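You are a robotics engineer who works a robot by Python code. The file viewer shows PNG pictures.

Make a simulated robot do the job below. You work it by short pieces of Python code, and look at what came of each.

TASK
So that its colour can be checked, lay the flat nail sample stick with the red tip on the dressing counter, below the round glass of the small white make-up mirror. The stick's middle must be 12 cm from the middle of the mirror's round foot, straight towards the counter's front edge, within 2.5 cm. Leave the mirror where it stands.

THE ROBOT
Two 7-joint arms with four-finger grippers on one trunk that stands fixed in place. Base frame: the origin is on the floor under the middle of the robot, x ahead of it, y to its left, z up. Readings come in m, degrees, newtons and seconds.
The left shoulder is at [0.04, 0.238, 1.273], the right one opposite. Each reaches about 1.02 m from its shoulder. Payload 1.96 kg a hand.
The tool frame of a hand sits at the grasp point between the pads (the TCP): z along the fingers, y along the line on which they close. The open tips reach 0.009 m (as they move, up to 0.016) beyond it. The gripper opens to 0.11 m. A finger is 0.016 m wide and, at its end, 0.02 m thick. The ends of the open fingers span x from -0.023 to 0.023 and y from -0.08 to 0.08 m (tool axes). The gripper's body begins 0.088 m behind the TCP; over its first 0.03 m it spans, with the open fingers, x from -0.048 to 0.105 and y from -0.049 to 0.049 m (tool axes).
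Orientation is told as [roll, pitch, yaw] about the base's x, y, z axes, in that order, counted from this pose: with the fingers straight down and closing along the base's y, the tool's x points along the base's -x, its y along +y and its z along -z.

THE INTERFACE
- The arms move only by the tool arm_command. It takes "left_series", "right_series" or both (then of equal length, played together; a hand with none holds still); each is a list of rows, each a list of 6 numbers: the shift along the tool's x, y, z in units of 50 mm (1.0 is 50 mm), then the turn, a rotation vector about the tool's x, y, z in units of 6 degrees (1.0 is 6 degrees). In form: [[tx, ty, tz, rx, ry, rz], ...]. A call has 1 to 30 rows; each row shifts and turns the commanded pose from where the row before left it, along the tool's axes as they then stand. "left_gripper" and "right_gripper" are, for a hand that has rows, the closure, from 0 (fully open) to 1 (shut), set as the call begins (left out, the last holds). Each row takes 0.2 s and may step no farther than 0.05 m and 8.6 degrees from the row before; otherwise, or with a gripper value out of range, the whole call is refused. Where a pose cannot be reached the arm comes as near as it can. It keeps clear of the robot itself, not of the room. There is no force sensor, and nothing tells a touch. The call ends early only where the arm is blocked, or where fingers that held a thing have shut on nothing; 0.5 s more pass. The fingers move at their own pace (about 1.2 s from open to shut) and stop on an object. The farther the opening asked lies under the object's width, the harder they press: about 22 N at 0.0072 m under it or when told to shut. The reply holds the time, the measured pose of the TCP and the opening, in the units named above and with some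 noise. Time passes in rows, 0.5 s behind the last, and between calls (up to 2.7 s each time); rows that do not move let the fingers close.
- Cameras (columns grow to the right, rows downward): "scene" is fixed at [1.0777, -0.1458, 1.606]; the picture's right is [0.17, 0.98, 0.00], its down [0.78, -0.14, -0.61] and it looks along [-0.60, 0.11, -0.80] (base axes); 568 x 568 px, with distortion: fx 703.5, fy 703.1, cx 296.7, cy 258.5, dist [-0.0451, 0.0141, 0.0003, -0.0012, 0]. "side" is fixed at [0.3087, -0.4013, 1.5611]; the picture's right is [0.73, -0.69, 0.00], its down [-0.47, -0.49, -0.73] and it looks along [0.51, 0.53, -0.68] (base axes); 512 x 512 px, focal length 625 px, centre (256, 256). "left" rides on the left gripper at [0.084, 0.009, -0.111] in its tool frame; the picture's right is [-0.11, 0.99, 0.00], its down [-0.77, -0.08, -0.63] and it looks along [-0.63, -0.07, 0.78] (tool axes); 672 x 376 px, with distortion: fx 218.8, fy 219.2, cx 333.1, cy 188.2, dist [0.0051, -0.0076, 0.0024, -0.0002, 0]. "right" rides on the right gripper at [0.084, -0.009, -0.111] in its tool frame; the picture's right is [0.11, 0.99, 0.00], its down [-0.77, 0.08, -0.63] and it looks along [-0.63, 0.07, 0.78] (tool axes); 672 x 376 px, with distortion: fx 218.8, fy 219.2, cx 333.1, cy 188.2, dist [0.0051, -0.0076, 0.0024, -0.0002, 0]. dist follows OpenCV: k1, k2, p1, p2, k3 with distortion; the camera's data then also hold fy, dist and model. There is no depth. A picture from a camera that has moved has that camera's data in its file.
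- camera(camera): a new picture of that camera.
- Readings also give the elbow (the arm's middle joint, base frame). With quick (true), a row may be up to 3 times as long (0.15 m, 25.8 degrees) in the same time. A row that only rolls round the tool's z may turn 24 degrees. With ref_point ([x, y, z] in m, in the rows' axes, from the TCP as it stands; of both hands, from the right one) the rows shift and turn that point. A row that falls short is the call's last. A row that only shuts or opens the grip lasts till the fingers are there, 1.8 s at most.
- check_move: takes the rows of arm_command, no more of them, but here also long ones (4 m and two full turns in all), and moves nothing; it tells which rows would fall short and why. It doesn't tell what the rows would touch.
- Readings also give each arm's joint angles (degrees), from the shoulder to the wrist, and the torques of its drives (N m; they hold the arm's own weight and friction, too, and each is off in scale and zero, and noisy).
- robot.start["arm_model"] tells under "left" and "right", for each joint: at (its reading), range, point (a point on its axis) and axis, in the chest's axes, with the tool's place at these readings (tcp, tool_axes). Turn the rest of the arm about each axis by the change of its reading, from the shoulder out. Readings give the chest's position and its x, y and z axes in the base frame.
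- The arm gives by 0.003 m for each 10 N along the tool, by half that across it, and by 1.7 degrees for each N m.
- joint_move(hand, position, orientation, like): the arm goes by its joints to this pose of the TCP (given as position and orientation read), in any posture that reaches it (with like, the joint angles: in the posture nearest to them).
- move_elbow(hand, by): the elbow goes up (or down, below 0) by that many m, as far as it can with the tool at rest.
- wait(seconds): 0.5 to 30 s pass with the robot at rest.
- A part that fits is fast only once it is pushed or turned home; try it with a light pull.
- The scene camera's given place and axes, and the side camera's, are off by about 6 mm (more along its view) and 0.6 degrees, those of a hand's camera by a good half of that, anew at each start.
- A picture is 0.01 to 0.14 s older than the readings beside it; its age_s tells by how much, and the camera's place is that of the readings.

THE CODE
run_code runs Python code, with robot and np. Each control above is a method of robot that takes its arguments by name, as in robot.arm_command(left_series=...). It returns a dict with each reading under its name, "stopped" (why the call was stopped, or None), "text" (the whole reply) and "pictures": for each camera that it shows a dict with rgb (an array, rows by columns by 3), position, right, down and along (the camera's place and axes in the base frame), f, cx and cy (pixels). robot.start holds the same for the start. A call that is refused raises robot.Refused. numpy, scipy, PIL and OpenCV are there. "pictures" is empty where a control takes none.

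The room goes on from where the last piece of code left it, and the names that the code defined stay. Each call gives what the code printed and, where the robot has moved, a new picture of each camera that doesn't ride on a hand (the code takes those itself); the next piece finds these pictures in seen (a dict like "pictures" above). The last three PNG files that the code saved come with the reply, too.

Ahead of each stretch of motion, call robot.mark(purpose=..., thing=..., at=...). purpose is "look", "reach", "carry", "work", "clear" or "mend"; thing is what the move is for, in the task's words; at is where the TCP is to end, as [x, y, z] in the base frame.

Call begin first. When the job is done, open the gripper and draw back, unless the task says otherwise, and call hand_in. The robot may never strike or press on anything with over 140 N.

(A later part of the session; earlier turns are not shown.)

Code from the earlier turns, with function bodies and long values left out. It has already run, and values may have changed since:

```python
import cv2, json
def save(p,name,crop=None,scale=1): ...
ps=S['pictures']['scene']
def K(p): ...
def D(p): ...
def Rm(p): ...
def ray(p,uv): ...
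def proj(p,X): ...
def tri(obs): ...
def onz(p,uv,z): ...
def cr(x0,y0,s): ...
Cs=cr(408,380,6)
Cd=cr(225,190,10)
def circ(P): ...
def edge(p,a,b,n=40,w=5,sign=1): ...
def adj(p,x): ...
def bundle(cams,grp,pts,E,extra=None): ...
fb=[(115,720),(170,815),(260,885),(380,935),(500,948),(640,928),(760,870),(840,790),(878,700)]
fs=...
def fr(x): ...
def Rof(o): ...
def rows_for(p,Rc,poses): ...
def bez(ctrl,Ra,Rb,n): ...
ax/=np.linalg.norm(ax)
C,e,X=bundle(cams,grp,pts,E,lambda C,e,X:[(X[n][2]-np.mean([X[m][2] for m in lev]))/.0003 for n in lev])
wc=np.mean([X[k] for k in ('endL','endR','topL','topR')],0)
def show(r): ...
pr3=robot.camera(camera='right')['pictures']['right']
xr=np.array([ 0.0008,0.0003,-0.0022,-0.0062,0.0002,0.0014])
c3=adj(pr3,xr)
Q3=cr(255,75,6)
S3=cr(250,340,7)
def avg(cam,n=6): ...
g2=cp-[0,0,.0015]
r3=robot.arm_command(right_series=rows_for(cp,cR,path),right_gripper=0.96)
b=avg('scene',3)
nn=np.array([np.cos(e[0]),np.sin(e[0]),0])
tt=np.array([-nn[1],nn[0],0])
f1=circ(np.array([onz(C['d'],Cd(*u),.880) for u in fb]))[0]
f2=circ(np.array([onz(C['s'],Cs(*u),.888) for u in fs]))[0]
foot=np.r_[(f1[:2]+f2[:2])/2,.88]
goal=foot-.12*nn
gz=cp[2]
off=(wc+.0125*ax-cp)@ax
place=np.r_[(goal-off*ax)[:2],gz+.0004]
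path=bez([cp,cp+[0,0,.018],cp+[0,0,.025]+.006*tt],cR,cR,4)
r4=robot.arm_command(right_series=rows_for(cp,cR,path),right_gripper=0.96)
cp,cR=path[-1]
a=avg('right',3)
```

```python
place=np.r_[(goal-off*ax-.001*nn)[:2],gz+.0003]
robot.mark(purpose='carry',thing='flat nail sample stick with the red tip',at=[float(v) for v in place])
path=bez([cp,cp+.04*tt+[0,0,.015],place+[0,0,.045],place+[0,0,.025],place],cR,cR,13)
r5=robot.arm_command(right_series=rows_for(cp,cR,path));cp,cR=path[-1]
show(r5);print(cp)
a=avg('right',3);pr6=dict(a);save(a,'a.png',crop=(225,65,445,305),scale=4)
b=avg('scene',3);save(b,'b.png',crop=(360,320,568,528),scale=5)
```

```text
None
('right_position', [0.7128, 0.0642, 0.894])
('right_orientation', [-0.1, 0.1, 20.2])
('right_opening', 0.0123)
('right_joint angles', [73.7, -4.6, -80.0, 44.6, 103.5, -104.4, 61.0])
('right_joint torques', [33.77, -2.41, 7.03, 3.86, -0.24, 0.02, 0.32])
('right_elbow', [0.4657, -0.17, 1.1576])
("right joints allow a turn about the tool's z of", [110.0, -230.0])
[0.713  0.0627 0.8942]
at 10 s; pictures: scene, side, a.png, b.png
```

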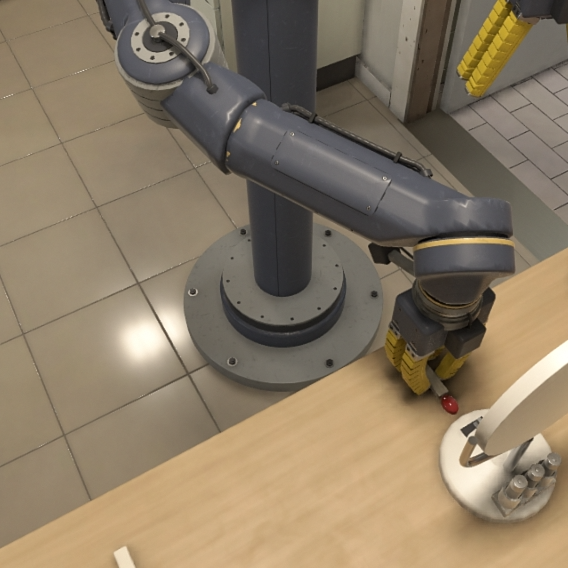

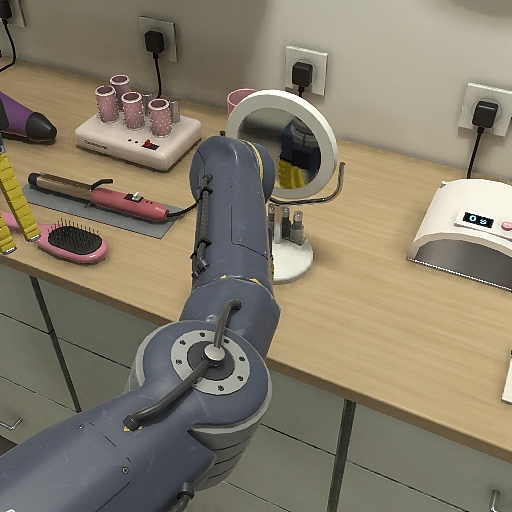

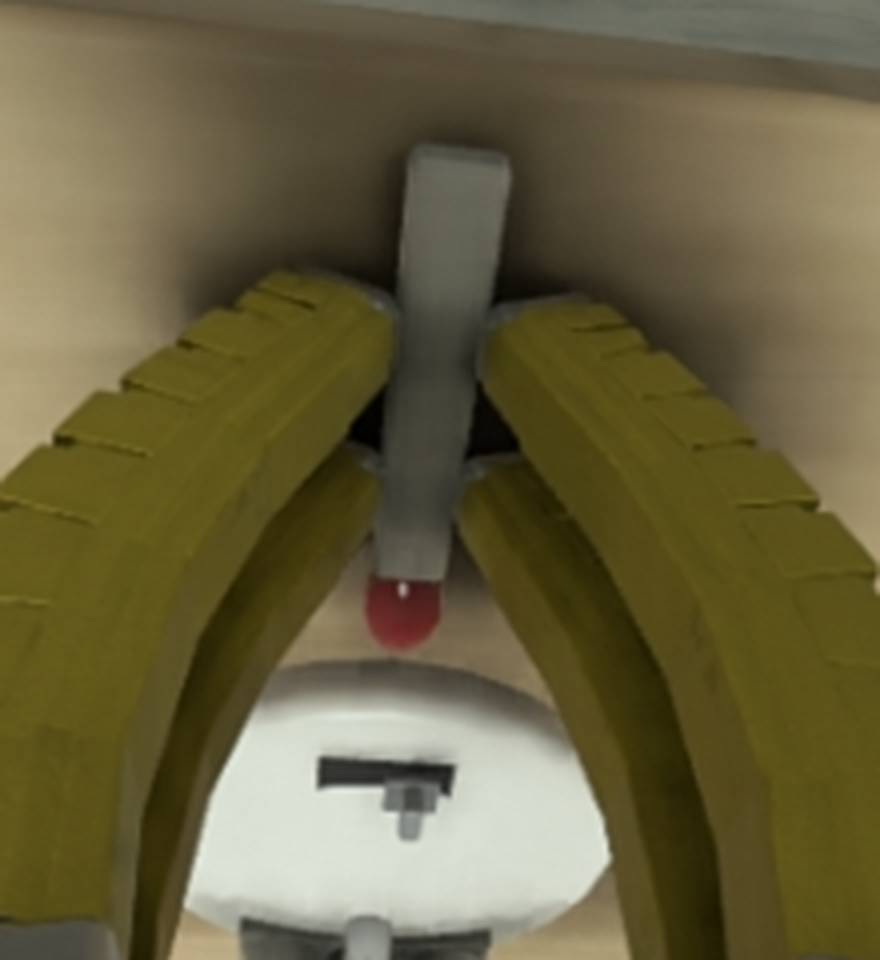

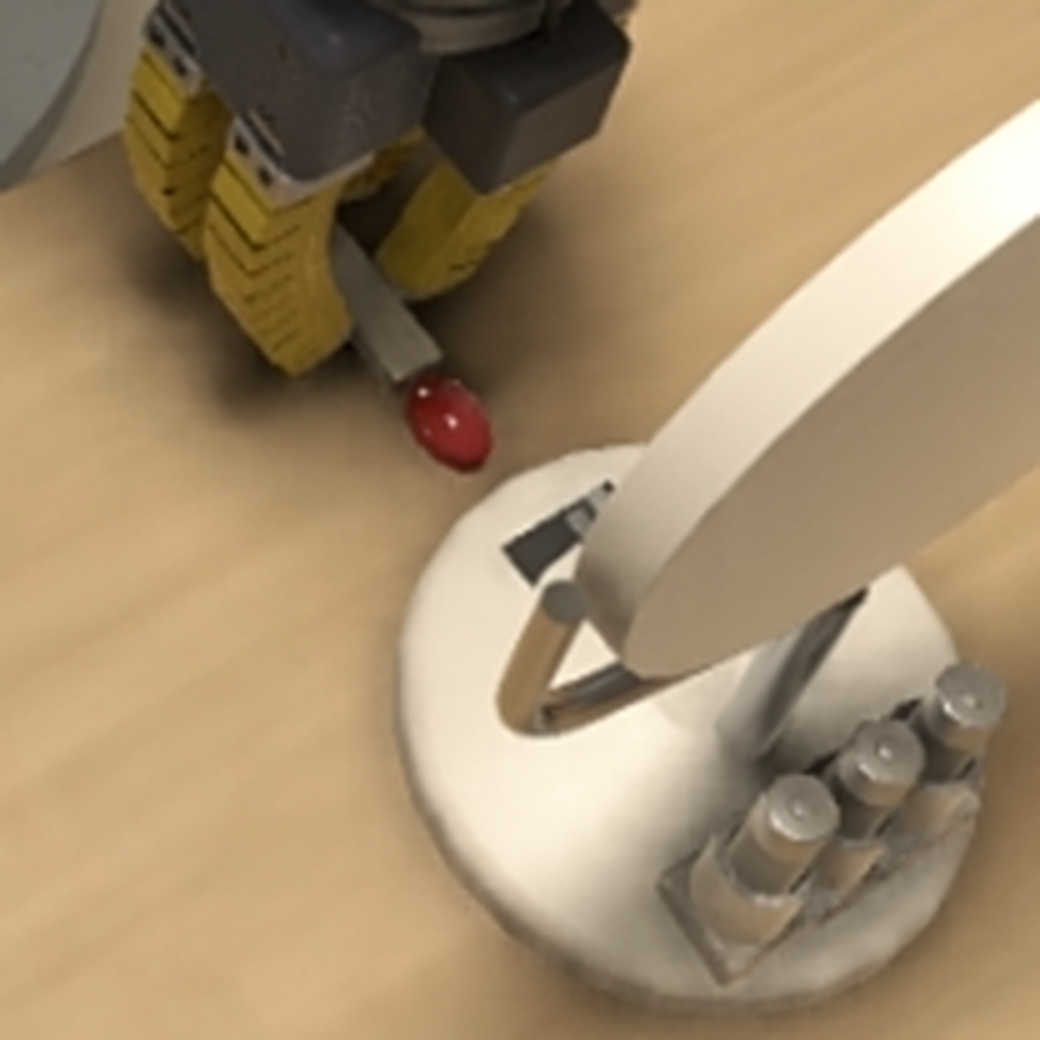

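```python
end=np.array([.66,-.09,1.05])
back=bez([cp,cp+[0,0,.06],cp+[0,0,.12]-.02*nn,end],cR,cR,11)
print(robot.check_move(right_series=rows_for(cp,cR,back))['text'])
robot.mark(purpose='clear',thing='flat nail sample stick with the red tip',at=[float(v) for v in end])
r6=robot.arm_command(right_series=[[0]*6],right_gripper=0.75);print(r6['stopped'],r6['right_opening'])
if r6['right_opening']>.022:
    r7=robot.arm_command(right_series=rows_for(cp,cR,back),right_gripper=0.0);cp,cR=back[-1];show(r7)
sf=avg('scene',3);df=avg('side',3)
save(sf,'a.png',crop=(380,320,500,440),scale=8);save(df,'b.png',crop=(205,225,325,345),scale=8)
```

```text
every row is in reach
None 0.0289
None
('right_position', [0.6594, -0.0896, 1.0504])
('right_orientation', [0.1, -0.1, 20.1])
('right_opening', 0.1101)
('right_joint angles', [85.3, 21.6, -81.3, 82.9, 124.8, -118.6, 80.7])
('right_joint torques', [33.55, 0.11, 10.17, 1.52, -0.17, 0.0, 0.37])
('right_elbow', [0.4629, -0.3693, 1.2419])
("right joints allow a turn about the tool's z of", [130.0, -280.0])
at 13 s; pictures: scene, side, a.png, b.png
```

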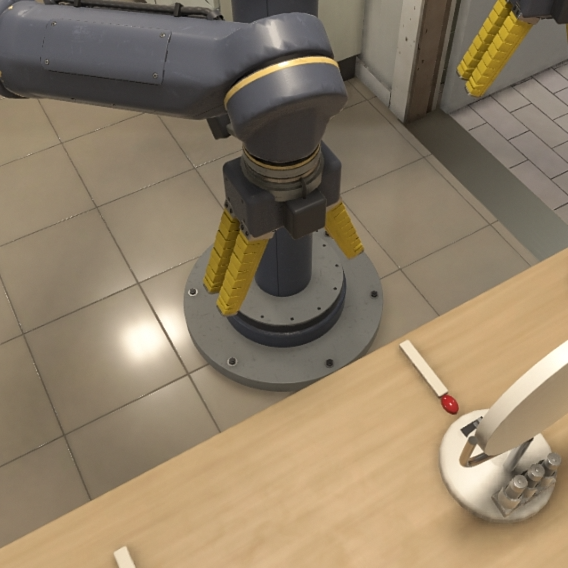

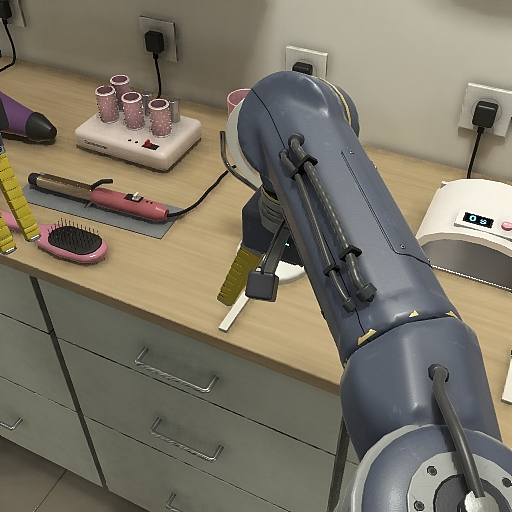

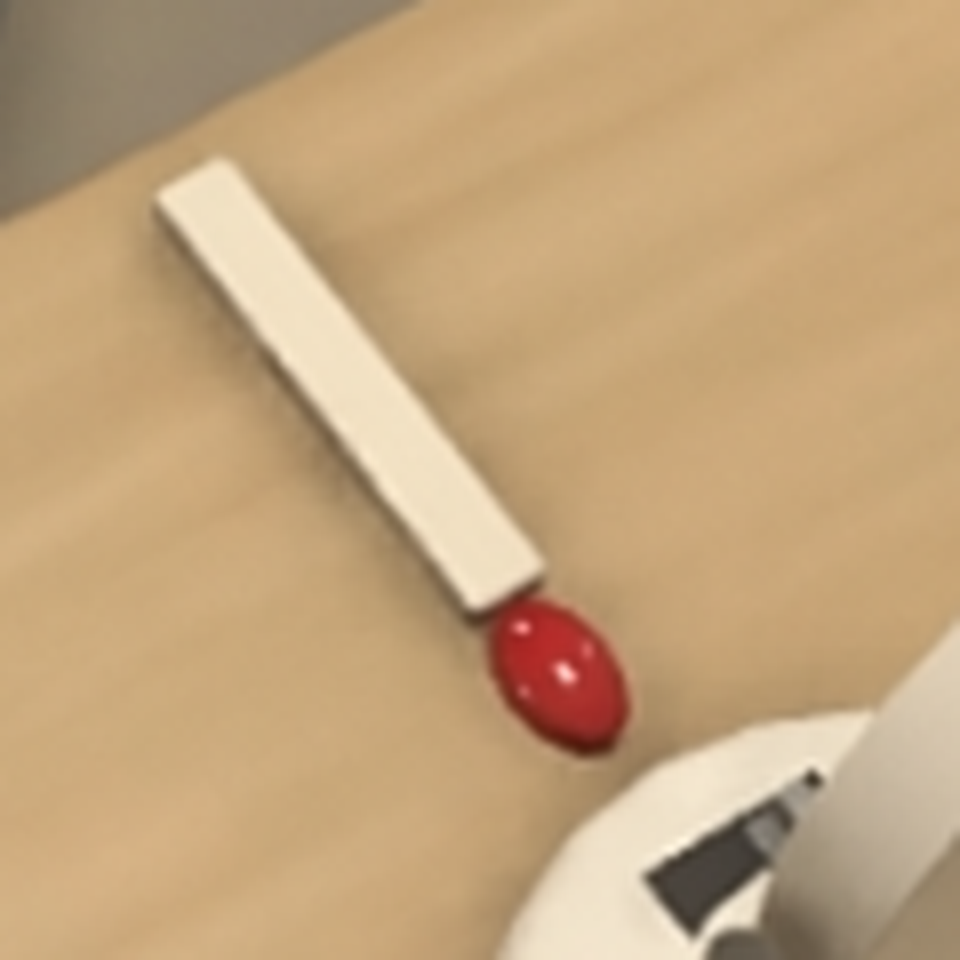

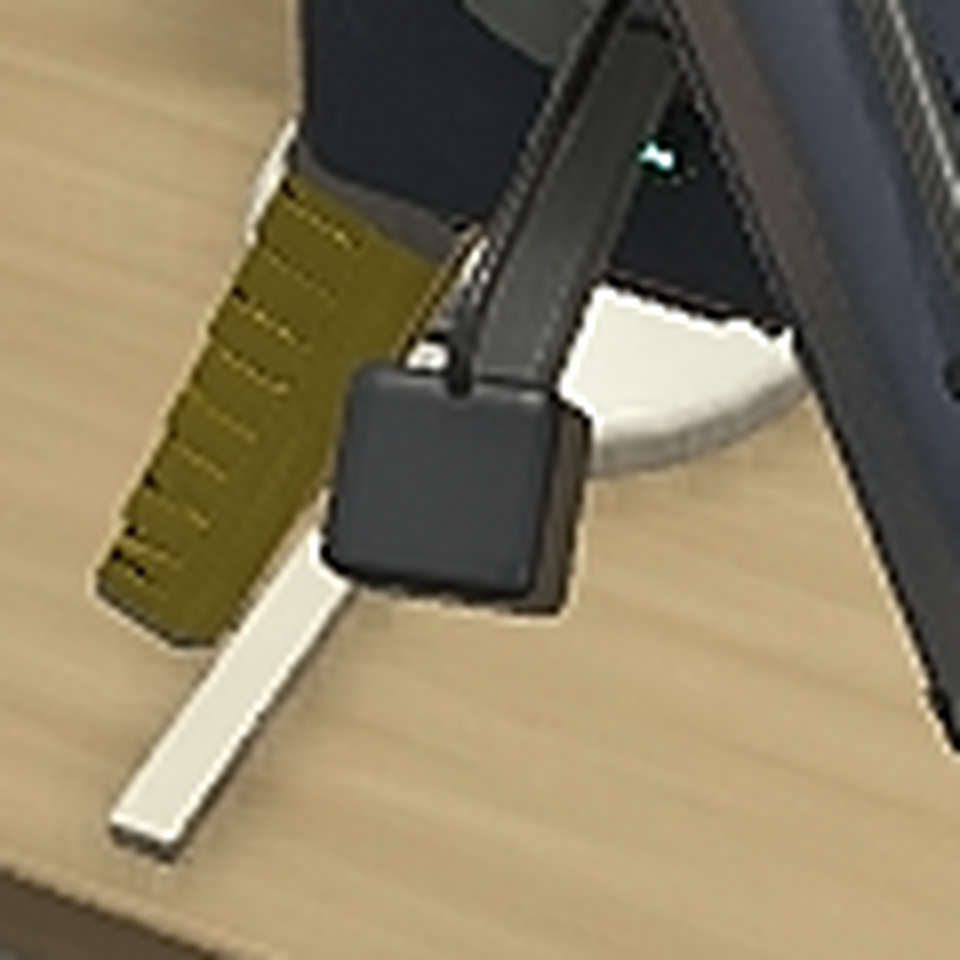

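```python
F=cr(380,320,8);G=cr(205,225,8)
e1=tri([(C['s'],F(154,197)),(C['d'],G(178,844))])[0];e2=tri([(C['s'],F(225,154)),(C['d'],G(110,820))])[0]
t=onz(C['s'],F(608,746),.883);mid=((e1+e2)/2+t)/2
print(e1,e2,t,'towards edge',(foot-mid)@nn,'sideways',(mid-foot)@tt)
print('slot corner then/now',Cs(314,297),F(642,877))
gA=np.asarray(ps['rgb'],np.float32).mean(2)[425:530,435:568];gB=np.asarray(sf['rgb'],np.float32).mean(2)[425:530,435:568]
print(cv2.phaseCorrelate(gA,gB))
```

```text
[0.6739 0.0415 0.8861] [0.6688 0.0537 0.8863] [0.7691 0.082  0.883 ] towards edge 0.12009299350949042 sideways -0.0005434745163769815
slot corner then/now (459.8333333333333, 429.0) (459.75, 429.125)
((0.5016514411090327, 0.013060641258434202), 0.986933549114379)
at 13 s; pictures: none, as the robot has not moved
```

Request:
hand_in()

```text
Handed in.
```

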